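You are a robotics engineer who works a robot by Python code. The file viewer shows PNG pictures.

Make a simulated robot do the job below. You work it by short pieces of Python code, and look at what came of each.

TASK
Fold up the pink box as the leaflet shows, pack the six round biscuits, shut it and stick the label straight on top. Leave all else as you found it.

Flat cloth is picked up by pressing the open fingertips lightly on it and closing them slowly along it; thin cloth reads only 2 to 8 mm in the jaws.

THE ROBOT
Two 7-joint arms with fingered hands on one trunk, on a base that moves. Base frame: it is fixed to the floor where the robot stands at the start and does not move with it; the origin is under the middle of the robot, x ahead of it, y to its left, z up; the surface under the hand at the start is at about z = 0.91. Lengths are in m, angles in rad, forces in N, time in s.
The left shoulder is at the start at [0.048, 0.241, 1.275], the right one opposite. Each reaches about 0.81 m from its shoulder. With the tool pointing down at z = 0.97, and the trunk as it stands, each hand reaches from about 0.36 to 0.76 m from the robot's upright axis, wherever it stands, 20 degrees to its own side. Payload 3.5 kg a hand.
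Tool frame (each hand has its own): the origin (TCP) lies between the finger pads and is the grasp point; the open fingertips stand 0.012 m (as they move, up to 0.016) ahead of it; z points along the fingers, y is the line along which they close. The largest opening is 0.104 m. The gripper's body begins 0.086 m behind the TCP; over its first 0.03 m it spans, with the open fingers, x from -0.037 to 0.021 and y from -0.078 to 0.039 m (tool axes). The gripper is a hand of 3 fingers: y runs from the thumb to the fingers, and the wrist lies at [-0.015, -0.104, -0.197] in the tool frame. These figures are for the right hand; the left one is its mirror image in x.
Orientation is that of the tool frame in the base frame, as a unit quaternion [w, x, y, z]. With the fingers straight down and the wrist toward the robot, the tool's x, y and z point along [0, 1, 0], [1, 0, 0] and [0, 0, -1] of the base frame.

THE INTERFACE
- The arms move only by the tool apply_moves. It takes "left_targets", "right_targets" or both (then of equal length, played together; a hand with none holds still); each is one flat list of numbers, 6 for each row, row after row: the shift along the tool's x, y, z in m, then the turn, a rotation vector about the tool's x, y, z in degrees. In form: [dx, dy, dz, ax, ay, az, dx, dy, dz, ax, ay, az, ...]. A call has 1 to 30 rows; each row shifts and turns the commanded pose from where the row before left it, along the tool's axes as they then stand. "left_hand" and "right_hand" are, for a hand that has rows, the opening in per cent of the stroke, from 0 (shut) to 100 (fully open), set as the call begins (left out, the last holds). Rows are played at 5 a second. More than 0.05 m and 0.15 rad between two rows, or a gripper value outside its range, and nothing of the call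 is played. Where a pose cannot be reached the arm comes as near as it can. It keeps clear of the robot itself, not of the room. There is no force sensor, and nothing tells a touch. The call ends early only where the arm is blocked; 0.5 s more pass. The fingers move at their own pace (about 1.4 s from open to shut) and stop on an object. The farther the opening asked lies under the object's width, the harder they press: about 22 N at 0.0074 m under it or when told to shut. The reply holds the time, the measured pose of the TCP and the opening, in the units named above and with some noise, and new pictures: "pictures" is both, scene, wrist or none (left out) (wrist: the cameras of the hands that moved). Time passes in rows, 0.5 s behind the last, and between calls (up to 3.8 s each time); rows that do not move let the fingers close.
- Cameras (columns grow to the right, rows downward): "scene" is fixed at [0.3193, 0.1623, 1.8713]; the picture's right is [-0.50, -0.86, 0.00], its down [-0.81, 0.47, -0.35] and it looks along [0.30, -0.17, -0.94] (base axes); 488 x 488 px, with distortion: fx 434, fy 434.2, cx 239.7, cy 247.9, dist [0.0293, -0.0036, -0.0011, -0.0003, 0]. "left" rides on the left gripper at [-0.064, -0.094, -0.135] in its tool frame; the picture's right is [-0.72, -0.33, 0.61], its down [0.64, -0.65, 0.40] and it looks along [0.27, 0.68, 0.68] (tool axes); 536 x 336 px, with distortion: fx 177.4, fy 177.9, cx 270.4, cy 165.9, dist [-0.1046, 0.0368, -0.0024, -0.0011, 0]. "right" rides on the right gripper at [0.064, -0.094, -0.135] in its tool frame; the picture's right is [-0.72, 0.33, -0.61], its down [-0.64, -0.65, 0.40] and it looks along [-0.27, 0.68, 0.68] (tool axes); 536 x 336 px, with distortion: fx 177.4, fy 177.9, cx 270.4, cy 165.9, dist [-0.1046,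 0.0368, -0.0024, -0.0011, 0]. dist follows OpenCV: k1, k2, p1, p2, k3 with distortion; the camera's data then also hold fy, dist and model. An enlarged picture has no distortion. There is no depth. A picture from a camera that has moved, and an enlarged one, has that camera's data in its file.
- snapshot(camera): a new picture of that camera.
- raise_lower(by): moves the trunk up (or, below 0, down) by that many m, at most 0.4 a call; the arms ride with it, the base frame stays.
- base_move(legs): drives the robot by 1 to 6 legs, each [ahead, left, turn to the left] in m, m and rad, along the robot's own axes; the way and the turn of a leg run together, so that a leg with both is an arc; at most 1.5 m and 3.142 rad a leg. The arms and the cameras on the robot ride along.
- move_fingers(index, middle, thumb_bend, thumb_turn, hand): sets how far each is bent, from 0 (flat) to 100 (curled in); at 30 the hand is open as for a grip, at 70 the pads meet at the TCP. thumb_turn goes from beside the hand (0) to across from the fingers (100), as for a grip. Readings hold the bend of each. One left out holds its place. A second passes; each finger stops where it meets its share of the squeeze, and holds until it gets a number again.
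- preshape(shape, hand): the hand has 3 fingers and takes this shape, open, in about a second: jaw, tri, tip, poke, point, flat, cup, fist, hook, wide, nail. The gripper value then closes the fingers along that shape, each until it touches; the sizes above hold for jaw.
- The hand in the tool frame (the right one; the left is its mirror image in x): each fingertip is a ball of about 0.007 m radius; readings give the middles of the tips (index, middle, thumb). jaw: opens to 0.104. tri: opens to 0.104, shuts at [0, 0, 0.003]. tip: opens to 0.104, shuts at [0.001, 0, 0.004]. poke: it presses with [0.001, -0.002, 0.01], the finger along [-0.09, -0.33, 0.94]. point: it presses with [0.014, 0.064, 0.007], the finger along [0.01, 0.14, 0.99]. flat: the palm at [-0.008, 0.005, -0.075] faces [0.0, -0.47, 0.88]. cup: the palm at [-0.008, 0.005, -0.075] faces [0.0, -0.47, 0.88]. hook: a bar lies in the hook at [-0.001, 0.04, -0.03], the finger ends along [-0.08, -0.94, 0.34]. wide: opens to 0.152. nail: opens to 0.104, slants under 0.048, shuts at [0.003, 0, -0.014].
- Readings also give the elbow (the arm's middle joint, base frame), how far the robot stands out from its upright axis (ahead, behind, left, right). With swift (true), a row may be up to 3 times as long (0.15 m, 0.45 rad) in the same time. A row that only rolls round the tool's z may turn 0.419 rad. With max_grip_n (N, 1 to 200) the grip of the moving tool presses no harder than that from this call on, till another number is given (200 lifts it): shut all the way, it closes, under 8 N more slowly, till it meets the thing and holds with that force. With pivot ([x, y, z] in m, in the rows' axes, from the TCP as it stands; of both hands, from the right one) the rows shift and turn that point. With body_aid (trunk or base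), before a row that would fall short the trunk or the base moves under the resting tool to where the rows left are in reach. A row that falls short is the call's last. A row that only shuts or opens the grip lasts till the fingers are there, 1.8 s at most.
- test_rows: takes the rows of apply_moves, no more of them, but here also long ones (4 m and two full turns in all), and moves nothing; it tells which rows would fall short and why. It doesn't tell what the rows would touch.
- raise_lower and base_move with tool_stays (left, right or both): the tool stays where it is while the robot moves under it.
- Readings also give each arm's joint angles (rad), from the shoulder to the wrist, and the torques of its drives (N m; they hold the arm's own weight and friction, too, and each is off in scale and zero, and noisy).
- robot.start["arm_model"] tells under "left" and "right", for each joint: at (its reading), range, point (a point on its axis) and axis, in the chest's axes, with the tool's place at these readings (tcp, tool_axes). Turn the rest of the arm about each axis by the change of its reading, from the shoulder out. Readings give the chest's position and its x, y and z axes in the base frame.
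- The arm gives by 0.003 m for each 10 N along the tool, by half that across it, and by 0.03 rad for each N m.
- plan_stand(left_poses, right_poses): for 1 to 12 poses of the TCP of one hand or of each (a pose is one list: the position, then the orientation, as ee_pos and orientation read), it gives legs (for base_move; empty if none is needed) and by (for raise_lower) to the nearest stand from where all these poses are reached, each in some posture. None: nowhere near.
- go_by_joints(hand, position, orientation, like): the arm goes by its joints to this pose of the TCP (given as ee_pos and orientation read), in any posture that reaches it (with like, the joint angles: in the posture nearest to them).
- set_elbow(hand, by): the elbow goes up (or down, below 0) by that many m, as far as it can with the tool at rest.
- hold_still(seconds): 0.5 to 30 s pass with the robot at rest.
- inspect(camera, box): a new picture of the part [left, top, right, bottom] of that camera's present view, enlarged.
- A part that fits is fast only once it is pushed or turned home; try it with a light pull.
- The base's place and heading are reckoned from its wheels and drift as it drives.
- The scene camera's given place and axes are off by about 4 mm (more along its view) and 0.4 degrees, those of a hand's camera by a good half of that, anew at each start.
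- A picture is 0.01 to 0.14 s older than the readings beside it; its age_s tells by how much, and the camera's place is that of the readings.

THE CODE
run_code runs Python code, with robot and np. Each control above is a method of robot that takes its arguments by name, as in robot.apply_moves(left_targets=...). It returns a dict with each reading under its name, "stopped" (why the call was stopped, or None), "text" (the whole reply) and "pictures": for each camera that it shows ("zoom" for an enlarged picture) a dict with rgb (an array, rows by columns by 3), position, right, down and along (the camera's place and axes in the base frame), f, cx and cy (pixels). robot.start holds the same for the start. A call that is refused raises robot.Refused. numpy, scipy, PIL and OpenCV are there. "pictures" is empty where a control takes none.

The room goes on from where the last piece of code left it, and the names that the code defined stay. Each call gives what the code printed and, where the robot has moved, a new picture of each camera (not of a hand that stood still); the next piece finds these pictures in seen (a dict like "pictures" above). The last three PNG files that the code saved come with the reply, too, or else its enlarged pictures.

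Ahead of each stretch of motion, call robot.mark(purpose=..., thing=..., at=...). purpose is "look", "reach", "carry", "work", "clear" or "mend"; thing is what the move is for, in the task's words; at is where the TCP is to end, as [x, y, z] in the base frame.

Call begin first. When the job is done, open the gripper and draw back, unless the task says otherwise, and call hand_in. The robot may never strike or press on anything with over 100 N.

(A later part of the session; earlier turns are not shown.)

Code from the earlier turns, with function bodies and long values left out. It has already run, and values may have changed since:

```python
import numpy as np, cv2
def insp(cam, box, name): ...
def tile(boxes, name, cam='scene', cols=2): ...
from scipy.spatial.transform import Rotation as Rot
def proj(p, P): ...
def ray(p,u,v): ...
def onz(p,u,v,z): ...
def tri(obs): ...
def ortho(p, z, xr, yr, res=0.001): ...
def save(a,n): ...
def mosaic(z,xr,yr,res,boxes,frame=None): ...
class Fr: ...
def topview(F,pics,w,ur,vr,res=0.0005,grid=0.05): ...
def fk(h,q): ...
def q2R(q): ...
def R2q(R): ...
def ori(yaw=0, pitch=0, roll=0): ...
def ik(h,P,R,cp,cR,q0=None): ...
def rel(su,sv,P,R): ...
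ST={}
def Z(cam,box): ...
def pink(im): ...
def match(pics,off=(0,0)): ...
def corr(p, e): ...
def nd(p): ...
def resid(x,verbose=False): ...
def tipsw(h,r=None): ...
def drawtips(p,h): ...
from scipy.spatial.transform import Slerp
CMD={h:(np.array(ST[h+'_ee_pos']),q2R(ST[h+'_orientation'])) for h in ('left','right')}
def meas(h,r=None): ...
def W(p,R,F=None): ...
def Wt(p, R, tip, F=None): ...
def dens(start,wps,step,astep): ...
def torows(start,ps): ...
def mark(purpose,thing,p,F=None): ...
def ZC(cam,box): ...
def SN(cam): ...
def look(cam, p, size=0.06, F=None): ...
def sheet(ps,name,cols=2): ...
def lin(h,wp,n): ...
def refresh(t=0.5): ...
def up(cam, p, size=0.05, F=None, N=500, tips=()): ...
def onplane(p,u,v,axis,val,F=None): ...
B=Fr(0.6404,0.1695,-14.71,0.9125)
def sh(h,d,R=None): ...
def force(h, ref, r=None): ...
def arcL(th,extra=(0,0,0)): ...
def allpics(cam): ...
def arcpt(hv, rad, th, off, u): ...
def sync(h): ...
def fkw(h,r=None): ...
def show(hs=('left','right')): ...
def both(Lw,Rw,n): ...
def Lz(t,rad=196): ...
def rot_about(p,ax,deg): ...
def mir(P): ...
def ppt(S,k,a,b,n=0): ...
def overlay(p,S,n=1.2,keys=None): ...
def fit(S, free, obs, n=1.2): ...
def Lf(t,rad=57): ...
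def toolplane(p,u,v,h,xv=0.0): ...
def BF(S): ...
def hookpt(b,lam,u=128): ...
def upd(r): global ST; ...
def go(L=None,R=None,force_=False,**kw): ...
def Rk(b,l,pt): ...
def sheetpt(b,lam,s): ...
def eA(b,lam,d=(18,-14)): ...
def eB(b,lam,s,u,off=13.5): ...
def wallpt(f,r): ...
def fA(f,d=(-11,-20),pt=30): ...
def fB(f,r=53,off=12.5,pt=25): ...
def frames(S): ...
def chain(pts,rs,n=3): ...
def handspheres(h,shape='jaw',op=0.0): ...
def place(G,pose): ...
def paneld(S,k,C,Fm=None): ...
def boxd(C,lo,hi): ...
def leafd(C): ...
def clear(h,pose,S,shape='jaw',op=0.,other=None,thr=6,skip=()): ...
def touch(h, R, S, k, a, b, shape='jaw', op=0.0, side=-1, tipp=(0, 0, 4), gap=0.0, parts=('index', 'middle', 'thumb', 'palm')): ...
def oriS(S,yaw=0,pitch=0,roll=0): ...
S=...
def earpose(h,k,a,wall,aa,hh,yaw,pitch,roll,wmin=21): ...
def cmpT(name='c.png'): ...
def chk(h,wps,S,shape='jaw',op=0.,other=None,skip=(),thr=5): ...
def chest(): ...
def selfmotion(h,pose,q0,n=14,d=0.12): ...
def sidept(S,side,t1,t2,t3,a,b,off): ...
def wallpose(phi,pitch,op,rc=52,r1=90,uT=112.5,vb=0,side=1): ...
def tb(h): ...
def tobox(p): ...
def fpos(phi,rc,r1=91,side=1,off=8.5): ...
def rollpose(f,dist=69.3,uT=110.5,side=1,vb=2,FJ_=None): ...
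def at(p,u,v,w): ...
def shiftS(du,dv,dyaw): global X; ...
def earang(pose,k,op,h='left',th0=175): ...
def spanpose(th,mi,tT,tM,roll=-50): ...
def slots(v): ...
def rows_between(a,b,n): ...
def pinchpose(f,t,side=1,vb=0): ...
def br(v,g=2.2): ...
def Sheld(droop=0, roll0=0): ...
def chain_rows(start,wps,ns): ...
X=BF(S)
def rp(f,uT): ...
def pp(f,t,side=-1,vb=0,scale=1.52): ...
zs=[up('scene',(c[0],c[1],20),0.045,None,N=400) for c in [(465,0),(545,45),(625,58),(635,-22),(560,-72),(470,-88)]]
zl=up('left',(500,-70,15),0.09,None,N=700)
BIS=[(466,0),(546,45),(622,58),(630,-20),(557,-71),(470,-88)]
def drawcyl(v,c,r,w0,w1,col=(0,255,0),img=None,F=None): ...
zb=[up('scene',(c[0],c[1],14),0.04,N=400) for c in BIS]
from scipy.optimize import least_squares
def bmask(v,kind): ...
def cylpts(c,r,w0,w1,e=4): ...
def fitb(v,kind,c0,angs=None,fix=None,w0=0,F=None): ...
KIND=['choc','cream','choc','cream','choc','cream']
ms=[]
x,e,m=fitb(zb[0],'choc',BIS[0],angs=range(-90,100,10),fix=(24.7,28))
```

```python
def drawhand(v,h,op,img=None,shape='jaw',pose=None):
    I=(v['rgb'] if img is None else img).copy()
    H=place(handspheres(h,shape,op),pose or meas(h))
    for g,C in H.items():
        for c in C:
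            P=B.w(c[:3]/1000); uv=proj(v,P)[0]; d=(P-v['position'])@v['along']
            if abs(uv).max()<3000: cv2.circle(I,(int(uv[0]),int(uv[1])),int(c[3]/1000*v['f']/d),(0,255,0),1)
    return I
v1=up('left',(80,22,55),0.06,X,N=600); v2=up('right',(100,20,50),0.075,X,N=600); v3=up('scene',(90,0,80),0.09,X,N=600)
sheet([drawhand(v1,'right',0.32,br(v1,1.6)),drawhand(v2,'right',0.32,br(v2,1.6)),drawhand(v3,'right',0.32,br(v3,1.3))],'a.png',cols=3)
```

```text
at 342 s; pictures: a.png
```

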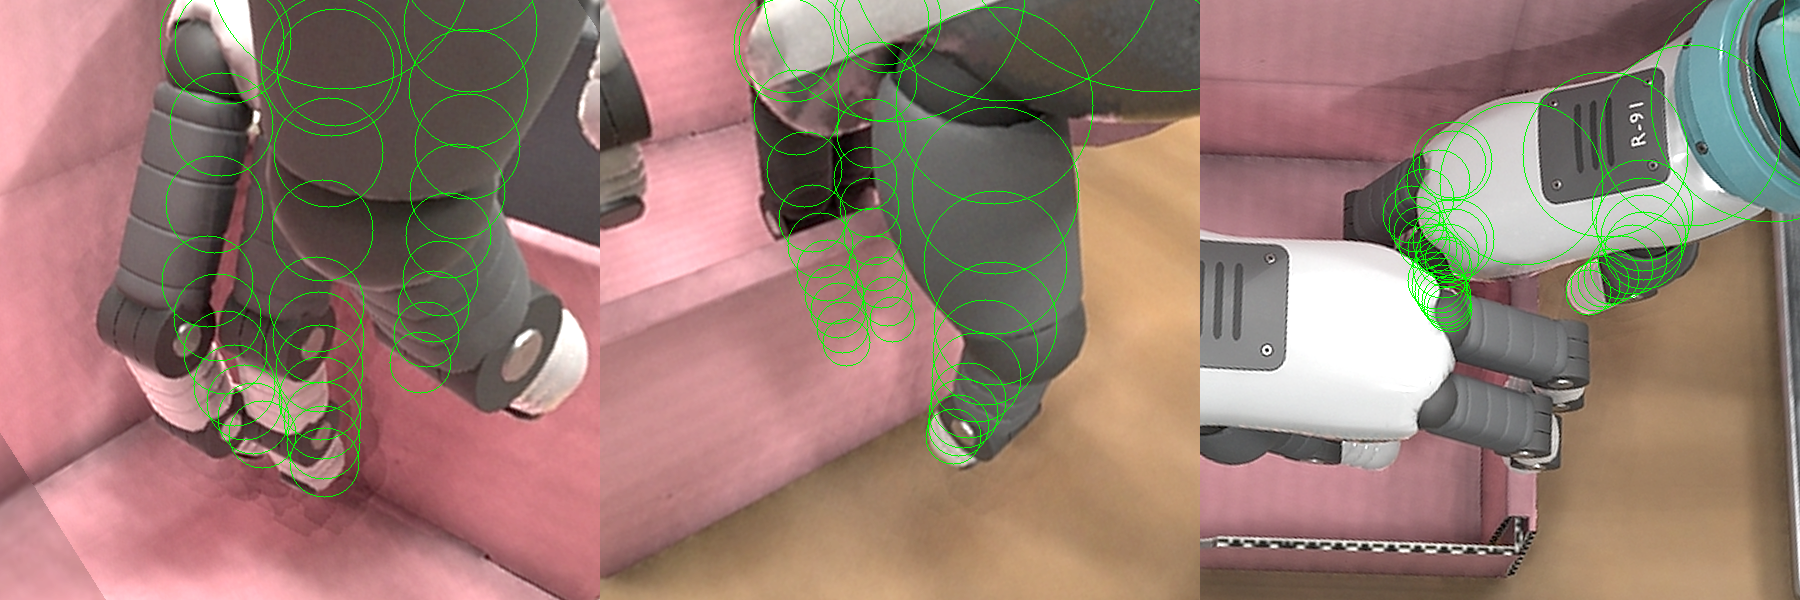

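```python
v1=up('left',(68,18,50),0.055,X,N=900); v2=up('right',(128,20,55),0.06,X,N=900)
sheet([br(v1,1.7),br(v2,1.5)],'a.png',cols=2)
def intool(h,v,u_,v_,x):
    p,R=meas(h); o,d=ray(v,u_,v_); o=R.T@(o-p)*1000; d=R.T@d
    return np.round(o+d*(x-o[0])/d[0],1)
print(ST['right_fingertips'])
p,R=meas('right'); print(R.T@(v1['position']-p)*1000)
print(proj(v1,tipsw('right')),proj(v2,tipsw('right')))
```

```text
[[0.0058, 0.0241, 0.0038], [-0.0113, 0.0236, 0.0043], [-0.0002, -0.0241, 0.0032]]
[ 123.9339  175.3667 -146.578 ]
[[513.4758 632.2338]
 [419.8794 583.6056]
 [681.8691 464.2409]] [[236.1996 444.6333]
 [311.9789 401.0519]
 [443.8688 583.0406]]
at 342 s; pictures: a.png
```

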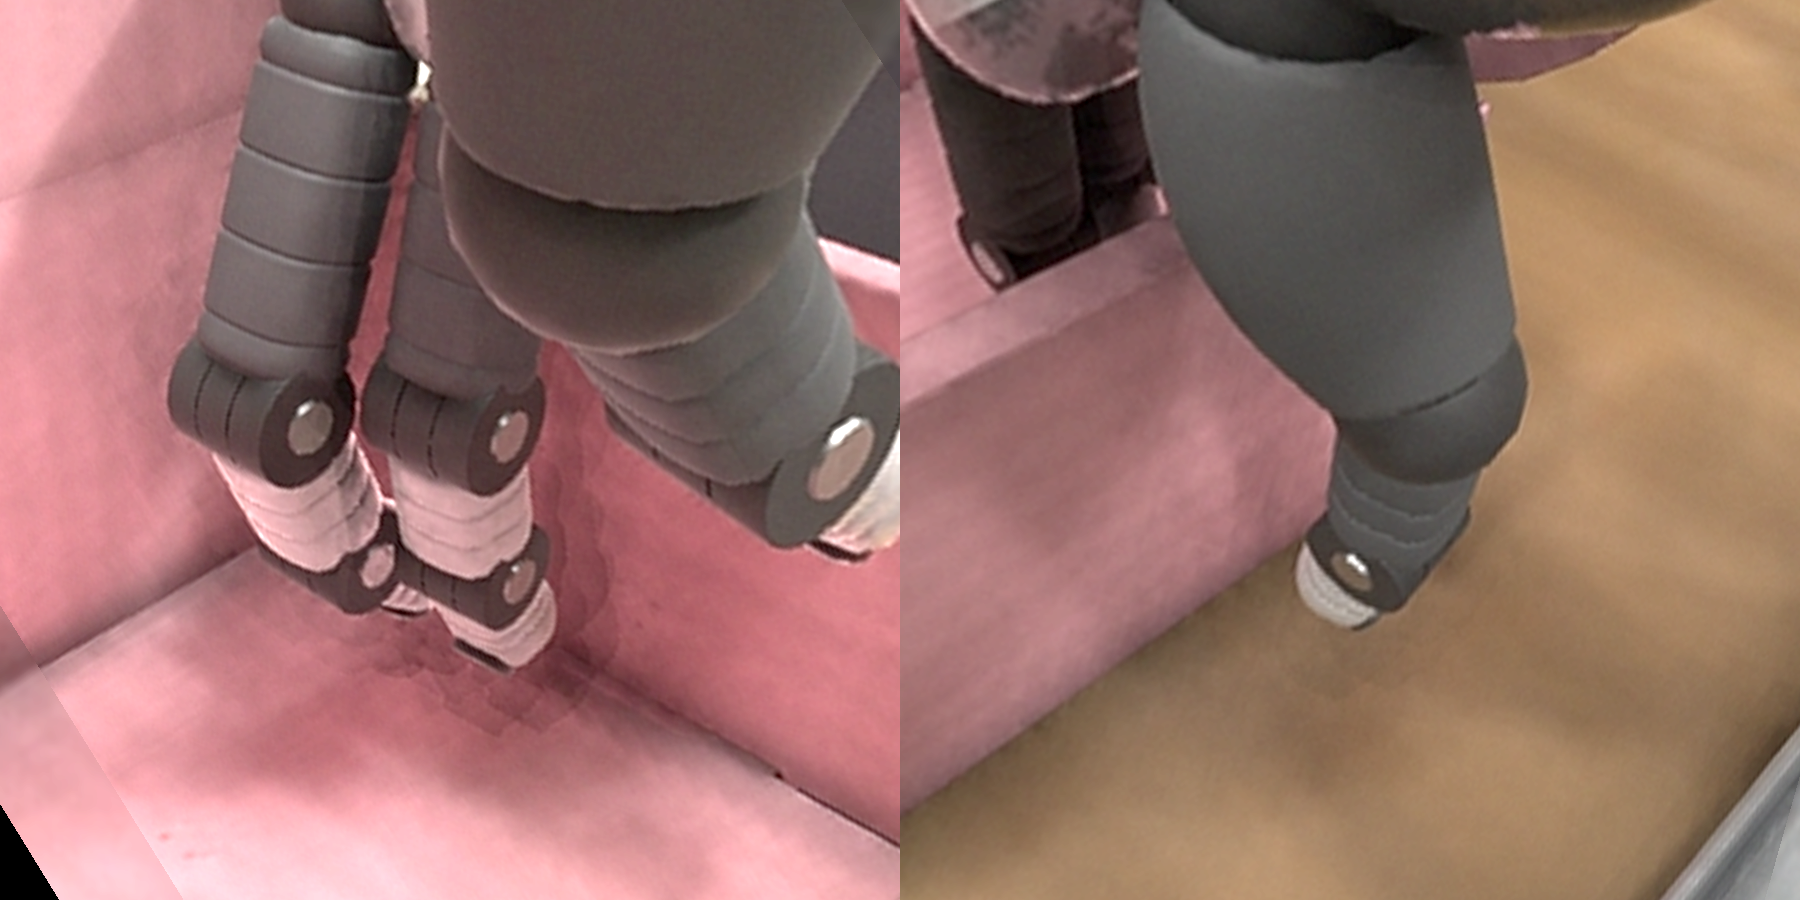

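```python
for n,(a,b,x) in dict(mPIP=(311,428,-4),mDIP=(377,566,-4.5),iPIP=(508,437,16),iDIP=(519,581,13.5)).items():
    print(n,intool('right',v1,a,b,x),intool('right',v1,a,b,x+2))
print('thumb IP',intool('right',v2,452,571,9),intool('right',v2,452,571,11))
print('iPIP v2',intool('right',v2,90,262,16))
p,R=meas('right')
P,e=tri([(v1,508,437),(v2,90,262)]); print(R.T@(P-p)*1000,e)
print(robot.start.keys())
```

```text
mPIP [ -4.   50.4 -36.6] [ -2.   52.4 -38.3]
mDIP [ -4.5  39.4 -10.6] [ -2.5  41.5 -12.8]
iPIP [ 16.   39.1 -38.2] [ 18.   41.6 -40.2]
iDIP [ 13.5  33.1 -13.5] [ 15.5  35.7 -15.9]
thumb IP [  9.  -35.5 -21. ] [ 11.  -37.6 -25.1]
iPIP v2 [ 16.   38.1 -35.3]
[ 15.5469  37.4316 -36.4149] [0.0009, 0.0009]
dict_keys(['stopped', 'text', 'clock', 'left_ee_pos', 'left_orientation', 'left_grip_width', 'left_shape', 'left_bend', 'left_fingertips', 'left_joint angles', 'left_joint torques', 'left_elbow', 'right_ee_pos', 'right_orientation', 'right_grip_width', 'right_shape', 'right_bend', 'right_fingertips', 'right_joint angles', 'right_joint torques', 'right_elbow', 'trunk travel left (down, up)', 'robot x, y, heading', 'stands out', 'chest position', 'chest axes', 'pictures', 'arm_model'])
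at 342 s; pictures: none, as the robot has not moved
```

```python
_hs_old=handspheres
def fing(mcp,pip,dip,tip0,ty,x=None):
    # finger measured at tip y=24; turned about its root so that the tip is at y=ty
    mcp,pip,dip,tip0=[np.array(a,float) for a in (mcp,pip,dip,tip0)]
    tip=tip0.copy(); tip[1]=ty
    a0=np.arctan2(tip0[1]-mcp[1],tip0[2]-mcp[2]); a1=np.arctan2(tip[1]-mcp[1],tip[2]-mcp[2]); da=a1-a0
    L0=np.hypot(*(tip0-mcp)[1:]); L1=np.hypot(*(tip-mcp)[1:]); k=np.clip(1-(L1-L0)/14,0.3,1.2)
    out=[mcp]
    for q in (pip,dip):
        d=q-mcp; l=d[1]*np.sin(a0)+d[2]*np.cos(a0); n=d[1]*np.cos(a0)-d[2]*np.sin(a0); l*=L1/L0; n*=k
        out.append(np.array([q[0],mcp[1]+l*np.sin(a1)+n*np.cos(a1),mcp[2]+l*np.cos(a1)-n*np.sin(a1)]))
    return [tuple(a) for a in out+[tip]]
def handspheres(h,shape='jaw',op=0.0):
    G=_hs_old('right',shape if shape!='tip' else 'jaw',op)
    if shape in('jaw','tip'):
        ty=7.3+52*op
        G['index']=np.array(chain(fing((11,27,-83),(8,38,-36.4),(6.5,33,-13),(5.8,24,3.8),ty),[10,9,8,7.2]))
        G['middle']=np.array(chain(fing((-13,29,-83),(-12,49,-36),(-11.5,38.5,-10),(-11.3,24,4.3),ty),[10,9,8,7.2]))
        G['thumb']=np.array(chain(fing((3,-28,-92),(2,-42,-52),(1,-35.5,-21),(0,-24,3.2),-ty),[17,13,9,7.2]))
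    if h=='left':
        for v in G.values(): v[:,0]*=-1
    return G
for op in (0,0.32,0.56,1): 
    G=handspheres('right','jaw',op); print(op,{k:np.round(G[k][[3,6,9],1:3]).tolist() for k in ('index','middle','thumb')})
S['f']=86
Lw=[W((62,-44,112),ori(-90,28),X),W((-60,-35,122),ori(-90,28),X),W((-190,-15,125),ori(-90,28),X)]
Rw=[W((100,19,60),ori(90,0),X),W((102,14,108),ori(90,0),X),W((300,-62,135),ori(62,0))]
print(np.round(X.b(CMD['left'][0])*1000))
chk('left',Lw,S,'jaw',0.32); chk('right',Rw,S,'jaw',0.32)
go(L=Lw,R=Rw,test=True);
```

```text
0 {'index': [[27.0, -34.0], [18.0, -12.0], [7.0, 4.0]], 'middle': [[36.0, -33.0], [22.0, -8.0], [7.0, 4.0]], 'thumb': [[-32.0, -50.0], [-21.0, -20.0], [-7.0, 3.0]]}
0.32 {'index': [[38.0, -36.0], [33.0, -13.0], [24.0, 4.0]], 'middle': [[49.0, -36.0], [38.0, -10.0], [24.0, 4.0]], 'thumb': [[-42.0, -52.0], [-35.0, -21.0], [-24.0, 3.0]]}
0.56 {'index': [[44.0, -38.0], [43.0, -14.0], [36.0, 4.0]], 'middle': [[55.0, -39.0], [49.0, -12.0], [36.0, 4.0]], 'thumb': [[-47.0, -54.0], [-44.0, -22.0], [-36.0, 3.0]]}
1 {'index': [[51.0, -39.0], [58.0, -15.0], [59.0, 4.0]], 'middle': [[59.0, -42.0], [62.0, -14.0], [59.0, 4.0]], 'thumb': [[-51.0, -56.0], [-58.0, -24.0], [-59.0, 3.0]]}
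[ 73. -44.  92.]
[100.  20.  34.] ['wrist-lr -3']
[100.  20.  47.] ['wrist-lr -1']
[100.  19.  60.] ['wrist-lr 4']
9 rows: every row is in reach
left fingertips at the last pose, as now bent (base frame): [[0.597, 0.265, 1.045], [0.613, 0.259, 1.045], [0.614, 0.304, 1.024]]
right fingertips at the last pose, as now bent (base frame): [[0.516, -0.083, 1.045], [0.528, -0.095, 1.045], [0.488, -0.123, 1.046]]
at 342 s; pictures: scene
```

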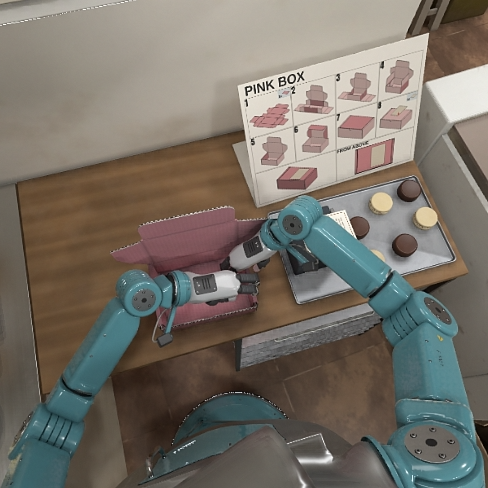

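```python
Rw=[W((100,15,60),ori(90,0),X),W((102,8,108),ori(90,0),X),W((300,-62,135),ori(62,0))]
mark('clear','pink box',(300,-62,135))
go(L=Lw,R=Rw)
mark('reach','biscuit',(470,-87,16))
upd(robot.preshape(shape='tip',hand='right'))
print(ST['right_fingertips'],ST['right_bend'],ST['right_grip_width'],ST['right_shape'])
pr=B.b(meas('right')[0])*1000
v1=up('left',pr+[0,0,35],0.085,N=600); v2=up('right',pr+[0,0,30],0.085,N=600); v3=up('scene',pr+[0,0,30],0.085,N=600)
sheet([br(v1,1.5),br(v2,1.3),br(v3,1.2)],'a.png',cols=3)
```

```text
left cmd [-103.8  -59.6  125. ] tcp [-103.5  -58.7  126.2] fk [-103.   -60.4  126.8] rot [ 0.2 -0.2 -0.1] w 0.0348 [58.0, 57.0, 56.0, 100.0] 
   tips [[-80.9, -64.9, 133.4], [-79.4, -49.0, 134.5], [-123.8, -58.2, 113.1]] 
   q [0.515, 0.668, -0.428, 1.656, 1.834, -1.344, -1.19] elb [-377. -303.  207.]
right cmd [300. -62. 135.] tcp [300.5 -61.7 136.9] fk [301.6 -62.3 136.2] rot [-0.  -0.1  0.1] w 0.0331 [57.0, 57.0, 57.0, 100.0] 
   tips [[276.5, -55.6, 133.1], [284.9, -40.7, 132.6], [321.9, -72.8, 133.7]] 
   q [0.515, 1.0, -0.431, 1.97, 1.436, -1.276, -0.503] elb [ 528. -339.  269.]
[[-0.0002, 0.0577, 0.0035], [-0.0095, -0.0037, -0.0437], [0.0005, -0.0594, 0.0024]] [31.0, 90.0, 33.0, 98.0] 0.1032 tip
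at 346 s; pictures: scene, right, left, a.png
```

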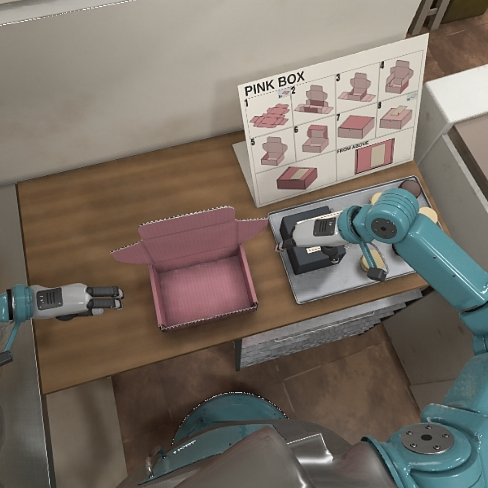

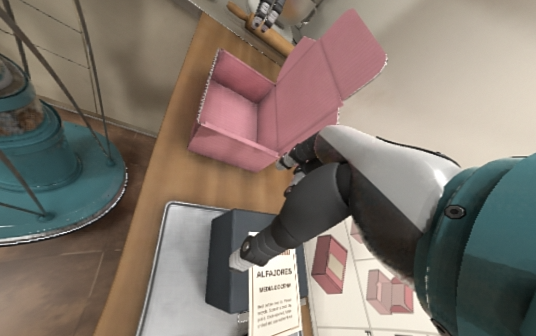

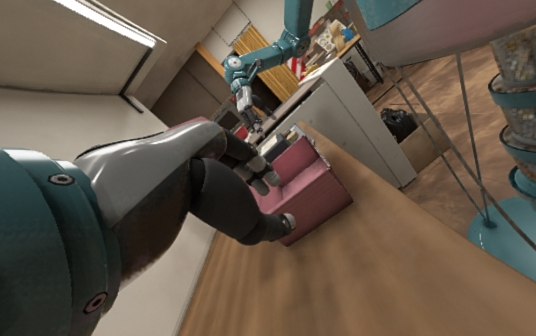

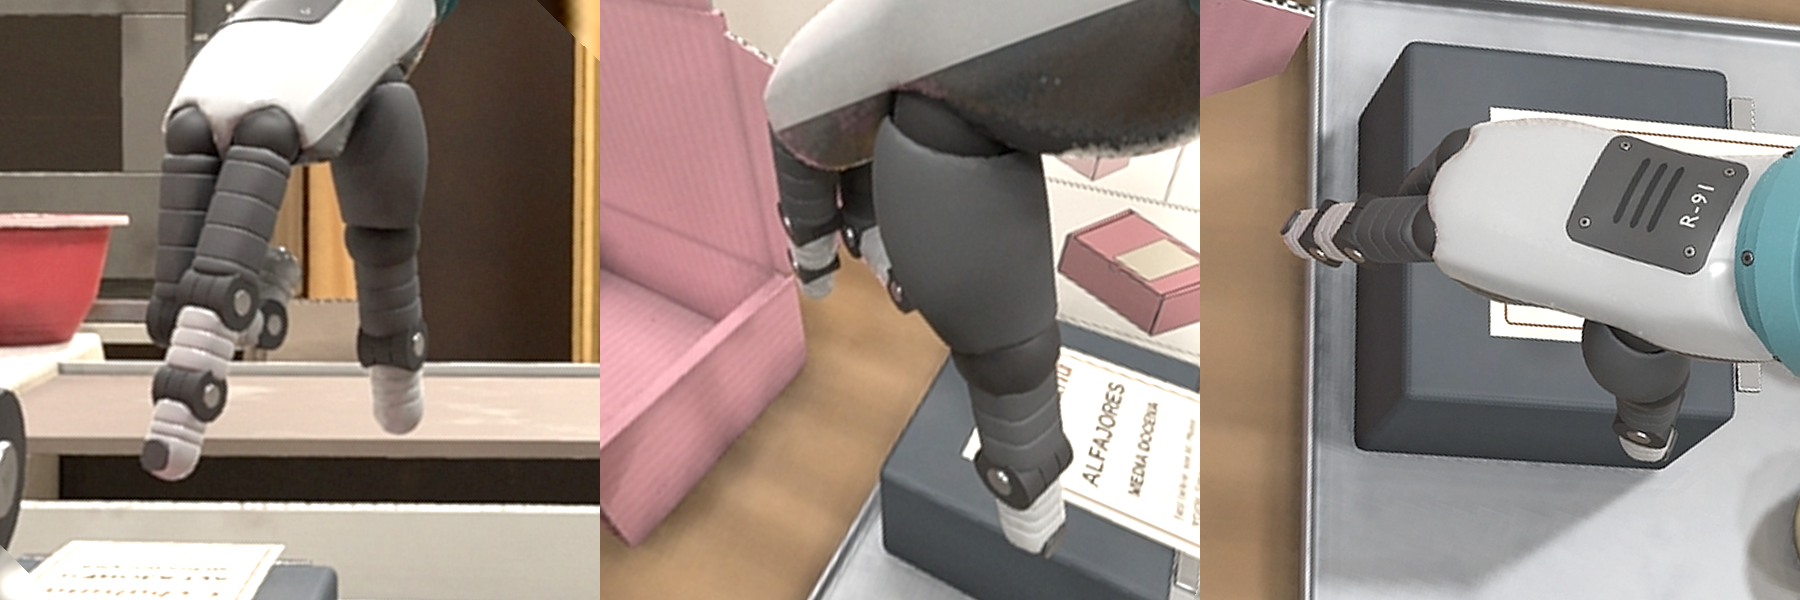

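```python
v1=up('scene',(0,10,60),0.15,X,N=800); v2=up('right',(0,0,90),0.16,X,N=800)
sheet([overlay({**v1,'rgb':br(v1,1.2)},S,keys=['base','f','b','lid','tuck','lr','ll','r2','l2']),overlay({**v2,'rgb':br(v2,1.2)},S,keys=['base','f','b','lid','tuck','lr','ll','r2','l2','r1'])],'a.png',cols=2)
z5=up('scene',(470,-88,14),0.04,N=400); z0=up('scene',(469,1,14),0.04,N=400)
sheet([z5,z0,up('right',(470,-88,14),0.05,N=400)],'b.png',cols=3)
```

```text
right point not in view 173.74171557038642 402.66505839328056
at 346 s; pictures: a.png, b.png
```

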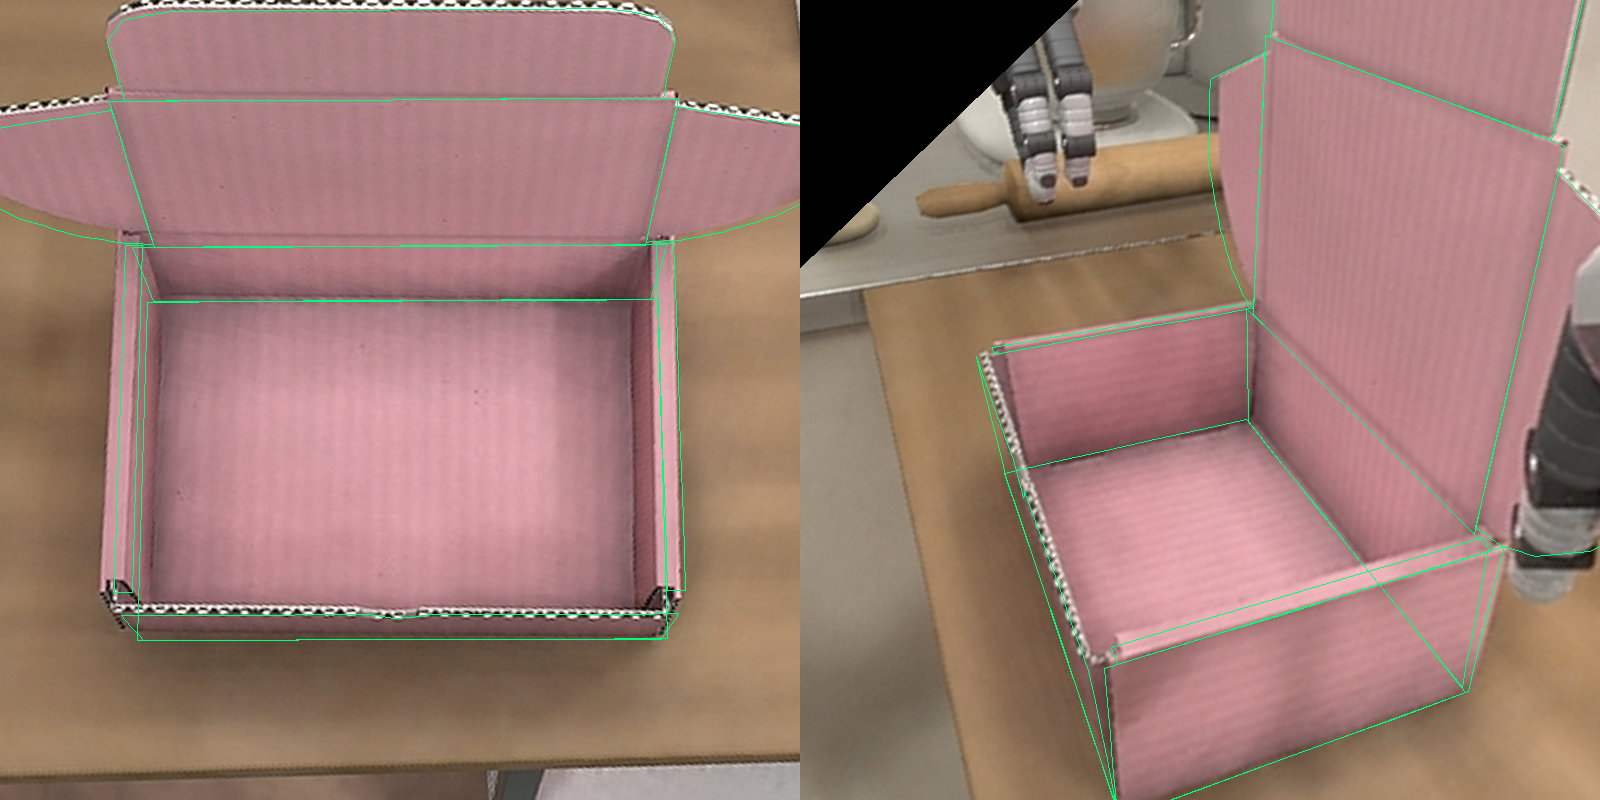

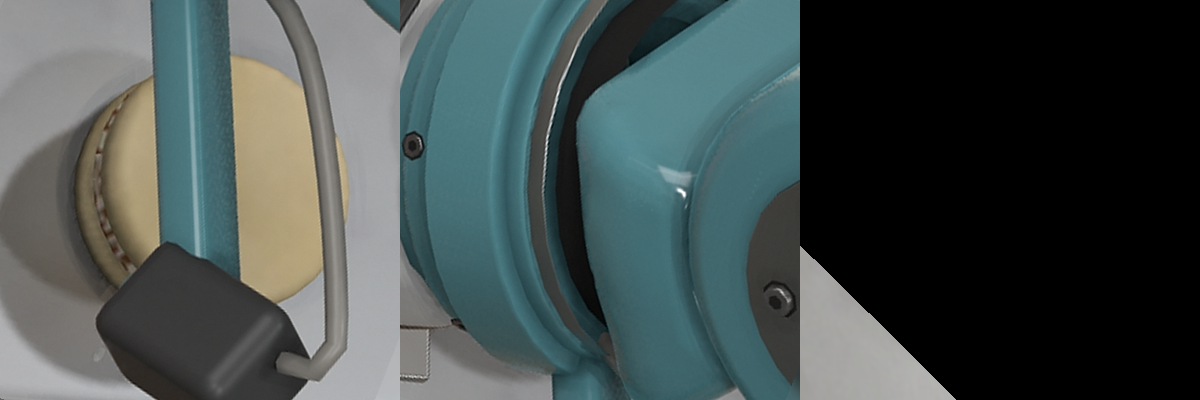

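```python
shiftS(-1,1.5,0)
def fitm(v,sup,c0,r=26,h=24.5,w0=0,F=None):
    A=np.radians(list(sup.keys())); D=np.c_[np.cos(A),np.sin(A)]; s_=np.array(list(sup.values()),float)
    o=least_squares(lambda x:(proj(v,(F or B).w(cylpts(x,r,w0,w0+h)/1000))@D.T).max(0)-s_,c0); return np.round(o.x,1),np.round(o.fun,1)
print(5,fitm(z5,{180:-77,0:349,270:-54},(470,-88)))
print(0,fitm(zs[0],{0:333,270:-83,90:325},(470,0)))
print(2,fitm(zb[2],{180:-80,0:350,270:-62,90:335},(626,59)))
print(3,fitm(zb[3],{180:-75,0:345,270:-60,90:331},(633,-18)))
print(4,fitm(zb[4],{180:-73,0:346,270:-58,90:328},(560,-69)))
_hs2=handspheres
def handspheres(h,shape='jaw',op=0.0):
    if shape!='tip': return _hs2(h,shape,op)
    G=_hs2('right','jaw',op); ty=7.3+52*op
    G['index']=np.array(chain(fing((11,27,-83),(5.3,38,-36.4),(2.3,33,-13),(0,24,3.8),ty),[10,9,8,7.2]))
    G['middle']=np.array(chain([(-13,29,-83),(-11,31,-33),(-10,3,-26),(-9.5,-3.7,-43.7)],[10,9,8,7.2]))
    if h=='left':
        for v in G.values(): v[:,0]*=-1
    return G
sheet([drawhand(up('left',pr+[0,0,35],0.085,N=600),'right',0.99,shape='tip'),drawhand(up('right',pr+[0,0,30],0.085,N=600),'right',0.99,shape='tip')],'a.png')
def cyld(C,c,w0,r=26,h=25,e=3):
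    dr=np.hypot(C[:,0]-c[0],C[:,1]-c[1])-(r-e); dz=np.abs(C[:,2]-(w0+h/2))-(h/2-e)
    return np.hypot(np.maximum(dr,0),np.maximum(dz,0))+np.minimum(np.maximum(dr,dz),0)-e-C[:,3]
GT=handspheres('right','tip',0.56); GA=np.concatenate(list(GT.values())); GM=GT['middle']
def inbox(p,R,others,own=True):
    C=np.c_[GA[:,:3]@R.T+p,GA[:,3]]; ds={}
    for up_ in (0,20,45):
        Cu=C+[0,0,up_,0]
        for k,(lo,hi) in dict(l=((-105,-72,0),(-94,72,76)),r=((94,-72,0),(105,72,76)),f=((-105,-73,0),(105,-68.5,73)),b=((-105,67.5,0),(105,73,73)),lid=((-157,64.5,73),(157,70,275))).items():
            ds[k]=min(ds.get(k,99),boxd(Cu,lo,hi).min())
    for i,c in enumerate(others): ds['b%d'%i]=cyld(C,c,1)[:].min()+1.5
    ds['own']=cyld(np.c_[GM[:,:3]@R.T+p,GM[:,3]],p[:2],1).min()+1
    return ds
SL={'bl':(-55.5,29.5),'bm':(0,29.5),'br':(55.5,29.5),'fl':(-55.5,-26),'fm':(0,-26),'fr':(55.5,-26)}
def best(slot,others,yr=(-20,100)):
    out=[]
    for yaw in range(yr[0],yr[1]+1,5):
        for pit in (-10,-5,0,5,10):
            for rol in range(-25,26,5):
                R=ori(yaw,pit,rol); p=np.array([*SL[slot],15.5])-R@np.array([0,0,3.3])
                d=inbox(p,R,[SL[o] for o in others]); m=min(d.values())
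                out.append((min(m,7)-0.05*abs(pit)-0.03*abs(rol)-0.005*abs(yaw-40),round(m,1),yaw,pit,rol,min(d,key=d.get)))
    out.sort(reverse=True); return [o[1:] for o in out[:4]]
order=['bm','fm','bl','br','fl','fr']
for i,s_ in enumerate(order): print(s_,best(s_,order[:i]))
```

```text
{'u': np.float64(85.5), 'v': np.float64(-48.1), 'b': 92.5, 'yaw': -1.5, 'f': 86, 'lid': -3, 'tuck': 0, 'lr': 0, 'w': 0.5, 'br': 90, 'fr': 90, 'r1': 90, 'r2': 90, 'r3': 90, 'fl': 90, 'bl': 90, 'l1': 90, 'l2': 90, 'l3': 90}
5 (array([473.5, -85.3]), array([1., 1., 0.]))
0 (array([471. ,   1.9]), array([-0. , -0.4, -0.4]))
2 (array([626.5,  59.5]), array([0.5, 0.5, 0. , 0. ]))
3 (array([633.4, -18.3]), array([0.4, 0.4, 0.2, 0.2]))
4 (array([560., -69.]), array([-0. , -0. ,  0.3,  0.3]))
bm [(np.float64(7.9), 70, 0, -5, 'lid'), (np.float64(10.0), 75, 0, -5, 'lid'), (np.float64(8.8), 65, 0, -10, 'lid'), (np.float64(11.1), 70, 0, -10, 'lid')]
fm [(np.float64(7.9), 65, 0, 0, 'f'), (np.float64(11.6), 70, 0, 0, 'f'), (np.float64(11.8), 75, 0, 0, 'own'), (np.float64(11.8), 80, 0, 0, 'own')]
bl [(np.float64(0.1), 45, 10, 0, 'l'), (np.float64(-0.7), 40, 10, -5, 'l'), (np.float64(-1.0), 50, 10, 5, 'lid'), (np.float64(-1.4), 40, 10, 0, 'lid')]
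br [(np.float64(3.1), 45, 5, -20, 'lid'), (np.float64(3.5), 45, 10, -25, 'lid'), (np.float64(2.0), 45, 0, -20, 'b0'), (np.float64(2.3), 45, 5, -25, 'b0')]
fl [(np.float64(3.0), 45, 0, 20, 'l'), (np.float64(2.9), 45, 0, 25, 'b1'), (np.float64(3.1), 45, -5, 25, 'b2'), (np.float64(2.4), 45, 5, 20, 'b1')]
fr [(np.float64(1.3), 45, -10, 0, 'b0'), (np.float64(1.2), 40, -10, 0, 'b0'), (np.float64(0.6), 40, -10, 5, 'r'), (np.float64(0.4), 45, -10, -5, 'f')]
at 346 s; pictures: a.png
```

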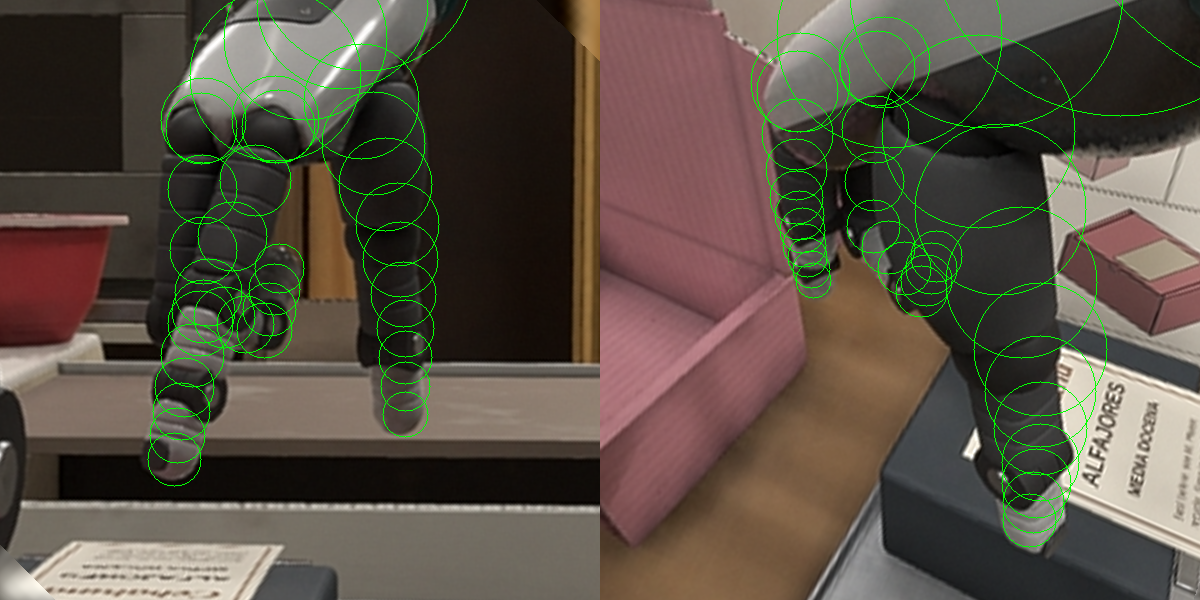

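```python
_hs3=handspheres
def handspheres(h,shape='jaw',op=0.0):
    G=_hs3('right',shape,op)
    if shape in('jaw','tip'): G['thumb']=np.array(chain(fing((3,-28,-92),(2,-39,-52),(1,-35.5,-21),(0,-24,3.2),-(7.3+52*op)),[17,12,9,7.2]))
    if shape=='tip': G['middle']=np.array(chain([(-13,29,-83),(-11,35,-33),(-10,5,-26),(-9.5,-3.7,-43.7)],[10,9,8,7.2]))
    if h=='left':
        for v in G.values(): v[:,0]*=-1
    return G
GT=handspheres('right','tip',0.55); GA=np.concatenate(list(GT.values())); GM=GT['middle']
BIS=[(471,1.9),(547.2,46.8),(626.5,59.5),(633.4,-18.3),(560,-69),(473.5,-85.3)]
SL={'bl':(-54.5,28),'bm':(0,29),'br':(55,29),'fl':(-55,-26.5),'fm':(0,-26),'fr':(55,-26.5)}
for order in (['bl','fr','fl','br','bm','fm'],['bl','fl','bm','fm','br','fr'],['fr','br','fm','bm','fl','bl']):
    print(order)
    for i,s_ in enumerate(order): print('  ',s_,[(float(a[0]),)+a[1:] for a in best(s_,order[:i],yr=(-50,100))])
```

```text
['bl', 'fr', 'fl', 'br', 'bm', 'fm']
   bl [(4.3, -50, -5, 25, 'own'), (3.9, -45, 10, 25, 'l'), (3.4, -50, -5, 20, 'lid'), (3.5, -45, 5, 25, 'lid')]
   fr [(7.1, -40, -5, -20, 'r'), (7.4, -40, -5, -25, 'f'), (6.7, -40, 0, -25, 'f'), (7.8, -40, -10, -25, 'f')]
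   fl [(5.0, 45, 5, 20, 'l'), (5.4, 45, 10, 25, 'own'), (5.0, 45, 5, 25, 'b0'), (4.8, 45, 10, 20, 'f')]
   br [(4.4, 50, -5, -25, 'r'), (4.3, 50, -10, -25, 'lid'), (3.7, 50, 0, -25, 'r'), (3.6, 50, -5, -20, 'lid')]
   bm [(3.3, 45, 5, -15, 'lid'), (3.3, 45, 5, -20, 'b0'), (3.1, -50, 5, 15, 'b3'), (2.4, 50, 5, -10, 'b0')]
   fm [(4.8, 45, 0, 10, 'f'), (4.5, -45, 0, -5, 'f'), (4.4, 45, 0, 15, 'b1'), (3.6, 45, 0, 20, 'b1')]
['bl', 'fl', 'bm', 'fm', 'br', 'fr']
   bl [(4.3, -50, -5, 25, 'own'), (3.9, -45, 10, 25, 'l'), (3.4, -50, -5, 20, 'lid'), (3.5, -45, 5, 25, 'lid')]
   fl [(5.0, 45, 5, 20, 'l'), (5.4, 45, 10, 25, 'own'), (5.0, 45, 5, 25, 'b0'), (4.8, 45, 10, 20, 'f')]
   bm [(4.3, 45, 10, -25, 'b0'), (4.0, 45, 10, -20, 'lid'), (3.7, 45, 10, -15, 'lid'), (3.4, 45, 10, -10, 'lid')]
   fm [(5.8, 45, 5, 20, 'b2'), (4.9, 45, 0, 15, 'b0'), (4.8, 45, 0, 10, 'f'), (5.3, 45, 10, 20, 'f')]
   br [(4.0, 45, 10, -25, 'b2'), (3.0, 45, 5, -20, 'b2'), (3.2, 45, 10, -20, 'r'), (2.8, 45, 5, -15, 'r')]
   fr [(4.1, -45, 5, -10, 'b3'), (3.0, -45, 0, -15, 'b4'), (2.6, -45, 5, -15, 'b3'), (2.0, -45, 0, -10, 'r')]
['fr', 'br', 'fm', 'bm', 'fl', 'bl']
   fr [(7.1, -40, -5, -20, 'r'), (7.4, -40, -5, -25, 'f'), (6.7, -40, 0, -25, 'f'), (7.8, -40, -10, -25, 'f')]
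   br [(4.4, 50, -5, -25, 'r'), (4.3, 50, -10, -25, 'lid'), (3.7, 50, 0, -25, 'r'), (3.6, 50, -5, -20, 'lid')]
   fm [(7.0, 45, -10, 10, 'b0'), (6.8, 45, -10, 5, 'f'), (7.0, 40, -10, 15, 'own'), (7.2, -40, 0, -25, 'f')]
   bm [(4.2, 50, 0, -20, 'b1'), (4.2, 50, 0, -25, 'b2'), (4.3, 50, -5, -25, 'b1'), (4.3, 50, -10, -25, 'lid')]
   fl [(5.9, 40, -5, 20, 'l'), (5.4, 35, -10, 20, 'f'), (4.8, 40, 0, 25, 'own'), (4.2, 40, 0, 20, 'f')]
   bl [(2.1, -45, 0, 25, 'b4'), (1.4, -45, 5, 15, 'lid'), (1.3, -45, 0, 20, 'lid'), (1.5, -45, 5, 20, 'b4')]
at 346 s; pictures: none, as the robot has not moved
```

```python
TIP=np.array([0,0,3.3])
JOB=[(5,'bl',10,(-48,0,25)),(4,'fr',0,(-40,-5,-20)),(0,'fl',15,(45,5,20)),(1,'br',40,(50,-5,-24)),(2,'bm',40,(45,5,-17)),(3,'fm',15,(45,0,10))]
def rimd(C):
    return np.min([boxd(C,lo,hi) for lo,hi in [((660,-133,0),(668,102,14)),((277,95,0),(668,103,14)),((277,-134,0),(668,-126,14))]])
def pickclear(i,R,left,op=0.62):
    G=handspheres('right','tip',op); A=np.concatenate(list(G.values())); p=np.array([*BIS[i],15])-R@TIP; d={}
    for u_ in (0,25,50,80):
        C=np.c_[A[:,:3]@R.T+p+[0,0,u_],A[:,3]]
        e=dict(rim=rimd(C),disp=min(boxd(C,(293,-68,0),(402,51,77)).min(),boxd(C,(400,-55,70),(412,41,78)).min()),label=boxd(C,(321,-46,74),(437,33,79)).min(),leaf=leafd(C).min())
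        for j in left:
            if j!=i: e['b%d'%j]=cyld(C,BIS[j],0).min()
        for k in e: d[k]=min(d.get(k,999),e[k])
    return {k:round(float(v)) for k,v in d.items() if v<25}
left=list(range(6)); LH=place(handspheres('left','jaw',0.33),CMD['left'])
for i,s_,py,(y_,p_,r_) in JOB:
    print(i,s_,pickclear(i,ori(py,p_,r_),left)); left.remove(i)
    P=Wt((*SL[s_],15.5),ori(y_,p_,r_),TIP,X)
    print('    other',[c for u_ in (0,50,95) for c in clear('right',(P[0]+[0,0,u_/1000],P[1]),S,'tip',0.55,other=LH,thr=15) if 'o_' in c or 'cam' in c or 'wrist' in c])
    t=robot.test_rows(right_targets=torows(CMD['right'],[Wt((*BIS[i],110),ori(py,p_,r_),TIP),Wt((*BIS[i],15),ori(py,p_,r_),TIP),Wt((*BIS[i],115),ori(py,p_,r_),TIP),(P[0]+[0,0,0.095],P[1]),P]))
    print('    ',t['text'].split('\n')[0][:300])
```

```text
5 bl {'rim': -5, 'label': 24, 'b0': 11}
    other ['cam-o_index 12']
     every row is in reach
4 fr {'rim': 11}
    other []
     every row is in reach
0 fl {'label': 18}
    other []
     every row is in reach
1 br {'rim': 11}
    other []
     every row is in reach
2 bm {'rim': -1, 'b3': 9}
    other []
     every row is in reach
3 fm {'rim': 9}
    other []
     every row is in reach
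at 346 s; pictures: scene
```

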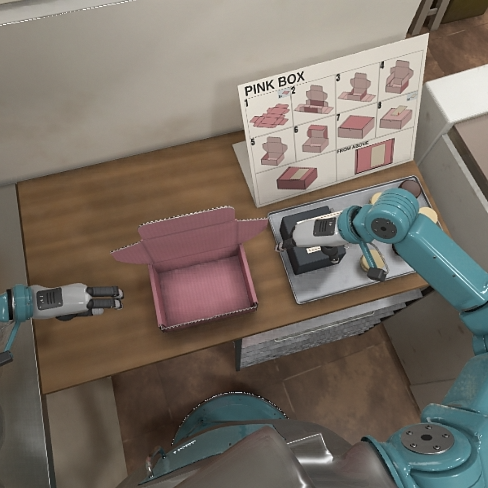

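```python
left=list(range(6))
for i,s_,py,(y_,p_,r_) in JOB:
    print(i,s_,[(y,min(list(pickclear(i,ori(y,p_,r_),left).values())+[25])) for y in range(-50,91,10)]); left.remove(i)
```

```text
5 bl [(-50, 7), (-40, 3), (-30, -1), (-20, -4), (-10, -5), (0, -6), (10, -5), (20, -3), (30, -1), (40, 3), (50, 0), (60, -2), (70, 3), (80, 1), (90, -4)]
4 fr [(-50, 12), (-40, 17), (-30, 16), (-20, 13), (-10, 12), (0, 11), (10, 12), (20, 13), (30, 16), (40, 19), (50, 23), (60, 25), (70, 25), (80, 25), (90, 25)]
0 fl [(-50, -6), (-40, 0), (-30, 7), (-20, 15), (-10, 22), (0, 25), (10, 22), (20, 15), (30, 8), (40, 1), (50, -4), (60, -7), (70, -9), (80, -9), (90, -9)]
1 br [(-50, 9), (-40, 5), (-30, 2), (-20, 1), (-10, 0), (0, -1), (10, 1), (20, 3), (30, 6), (40, 11), (50, 16), (60, 21), (70, 17), (80, 12), (90, 8)]
2 bm [(-50, -2), (-40, -1), (-30, -3), (-20, -3), (-10, -3), (0, -3), (10, -3), (20, -3), (30, -3), (40, -1), (50, -4), (60, -7), (70, -7), (80, -7), (90, -7)]
3 fm [(-50, -7), (-40, -6), (-30, 0), (-20, 6), (-10, 13), (0, 19), (10, 13), (20, 6), (30, 0), (40, -6), (50, -6), (60, -6), (70, -4), (80, -3), (90, -2)]
at 346 s; pictures: none, as the robot has not moved
```

```python
def pw(v,a,b,w,F=None): F=F or B; return np.round(F.b(onz(v,a,b,B.w([0,0,w/1000])[2]))*1000,1)
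for x,w in ((280,0),(303,4),(312,14),(329,14)): print(x,w,pw(zb[3],x,40,w))
for y,w in ((48,0),(28,4),(20,14),(12,14)): print(y,w,pw(zb[2],120,y,w))
save(cv2.resize(np.hstack([zb[2]['rgb'],zb[3]['rgb']]),None,fx=2,fy=2),'a.png')
```

```text
280 0 [656.9  20.9   0. ]
303 4 [660.   20.3   4. ]
312 14 [656.3  17.2  14. ]
329 14 [660.3  17.8  14. ]
48 0 [611.2  92.9  -0. ]
28 4 [609.   95.6   4. ]
20 14 [603.6  93.1  14. ]
12 14 [603.6  94.8  14. ]
at 346 s; pictures: a.png
```

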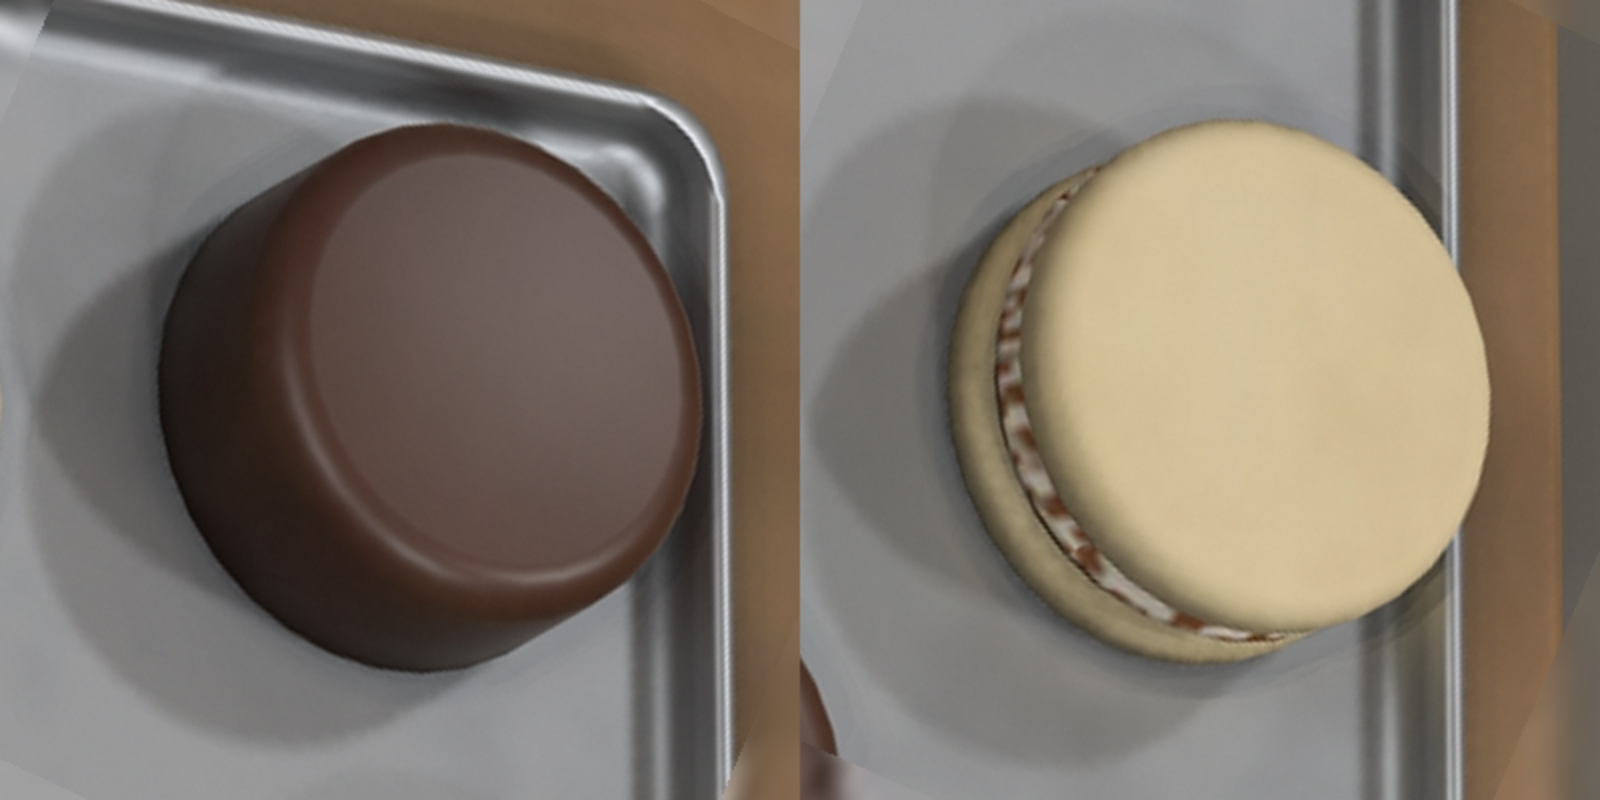

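```python
def rimd(C):
    return np.min([boxd(C,lo,hi) for lo,hi in [((661,-133,0),(668,102,10.5)),((277,97,0),(668,103,10.5)),((277,-134,0),(668,-127,10.5))]])
order=['fl','br','bl','fr','bm','fm']
for i,s_ in enumerate(order): print('  ',s_,[(float(a[0]),)+a[1:] for a in best(s_,order[:i],yr=(20,70) if i<2 else (-60,-20))])
def smooth(start,wps,step=0.046,astep=0.135,rad=0.03,slow=None):
    # rounded corners, even rows; slow=(distance, step) for the last stretch
    K=[start]+[w[:2] for w in wps]; P=np.array([k[0] for k in K]); sl=Slerp(np.arange(len(K)),Rot.from_matrix([k[1] for k in K]))
    pts=[(P[0],0.)]
    for i in range(1,len(P)-1):
        l0=np.linalg.norm(P[i]-P[i-1]); l1=np.linalg.norm(P[i+1]-P[i]); a=min(rad/max(l0,1e-9),0.45); b=min(rad/max(l1,1e-9),0.45)
        A=P[i]+(P[i-1]-P[i])*a; Bq=P[i]+(P[i+1]-P[i])*b
        for t in np.linspace(0,1,9): pts.append(((1-t)**2*A+2*t*(1-t)*P[i]+t*t*Bq,(1-t)**2*(i-a)+2*t*(1-t)*i+t*t*(i+b)))
    pts.append((P[-1],len(P)-1.))
    D=[];
    for (p0,s0),(p1,s1) in zip(pts[:-1],pts[1:]):
        for t in np.linspace(0,1,12,endpoint=False): D.append((p0+(p1-p0)*t,s0+(s1-s0)*t))
    D.append(pts[-1]); Pp=np.array([d[0] for d in D]); ss=np.array([d[1] for d in D]); Rs=sl(np.clip(ss,0,len(K)-1))
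    dl=np.linalg.norm(np.diff(Pp,axis=0),axis=1); da=(Rs[:-1].inv()*Rs[1:]).magnitude(); st=np.full(len(dl),step)
    if slow: rem=np.cumsum(dl[::-1])[::-1]; st=np.minimum(step,slow[1]+np.maximum(0,rem-slow[0])*0.45)
    c=np.r_[0,np.cumsum(np.maximum(dl/st,da/astep))]; n=max(1,int(np.ceil(c[-1]-1e-6))); out=[]
    for k in range(1,n+1):
        x=c[-1]*k/n; out.append((np.array([np.interp(x,c,Pp[:,j]) for j in range(3)]),sl(min(np.interp(x,c,ss),len(K)-1)).as_matrix()))
    return out
def run(h,rows,**kw): return go(**{'L' if h=='left' else 'R':rows},step=0.05,astep=0.15,**kw)
R1=ori(10,5,20)
rows=smooth(CMD['right'],[Wt((455,-12,122),ori(18,4,16),TIP),Wt((*BIS[0],85),R1,TIP),Wt((*BIS[0],42),R1,TIP)],slow=(0.01,0.02))
print(len(rows)); 
if not chk('right',rows,S,'tip',0.8,thr=4):
    mark('reach','biscuit',(*BIS[0],18)); run('right',rows,rh=63)
    vr=up('right',(*BIS[0],18),0.06,N=600); vs=up('scene',(*BIS[0],18),0.06,N=600)
    sheet([drawcyl(vr,BIS[0],26,3,22,img=br(vr,1.3)),drawcyl(vs,BIS[0],26,3,22)],'a.png'); print(ST['right_fingertips'])
```

```text
fl [(5.9, 40, -5, 20, 'l'), (5.4, 35, -10, 20, 'f'), (5.2, 45, 5, 25, 'own'), (5.0, 45, 5, 20, 'l')]
   br [(4.5, 45, 5, -25, 'lid'), (4.4, 50, -5, -25, 'r'), (4.1, 45, 0, -25, 'lid'), (4.3, 45, 10, -25, 'lid')]
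   bl [(4.3, -50, -5, 25, 'own'), (3.4, -50, -5, 20, 'lid'), (3.6, -50, -10, 25, 'own'), (3.1, -50, 0, 25, 'l')]
   fr [(5.3, -45, 10, -20, 'b1'), (4.6, -50, 10, -10, 'r'), (4.6, -45, 10, -15, 'f'), (4.2, -45, 5, -10, 'f')]
   bm [(3.1, -50, 5, 15, 'b1'), (2.6, -50, 5, 20, 'b1'), (2.1, -50, 0, 15, 'lid'), (2.5, -45, 5, 25, 'lid')]
   fm [(4.5, -45, 0, -5, 'f'), (3.7, -45, 0, -10, 'b4'), (3.5, -50, -5, 5, 'b1'), (3.3, -45, -5, 0, 'b1')]
9
right cmd [472.2   1.8  45.1] tcp [473.6   3.4  45.8] fk [472.6   2.7  45.7] rot [0.2 0.1 0. ] w 0.0675 [44.0, 93.0, 44.0, 100.0] 
   tips [[464.9, 42.8, 45.8], [499.3, -0.3, 85.8], [478.8, -36.4, 39.4]] 
   q [0.26, 0.977, -0.187, 1.361, 1.571, -0.901, -0.372] elb [ 529. -377.  249.]
[[0.0003, 0.0402, 0.004], [-0.0093, -0.0044, -0.0466], [0.0007, -0.0405, 0.0032]]
at 348 s; pictures: scene, right, a.png
```

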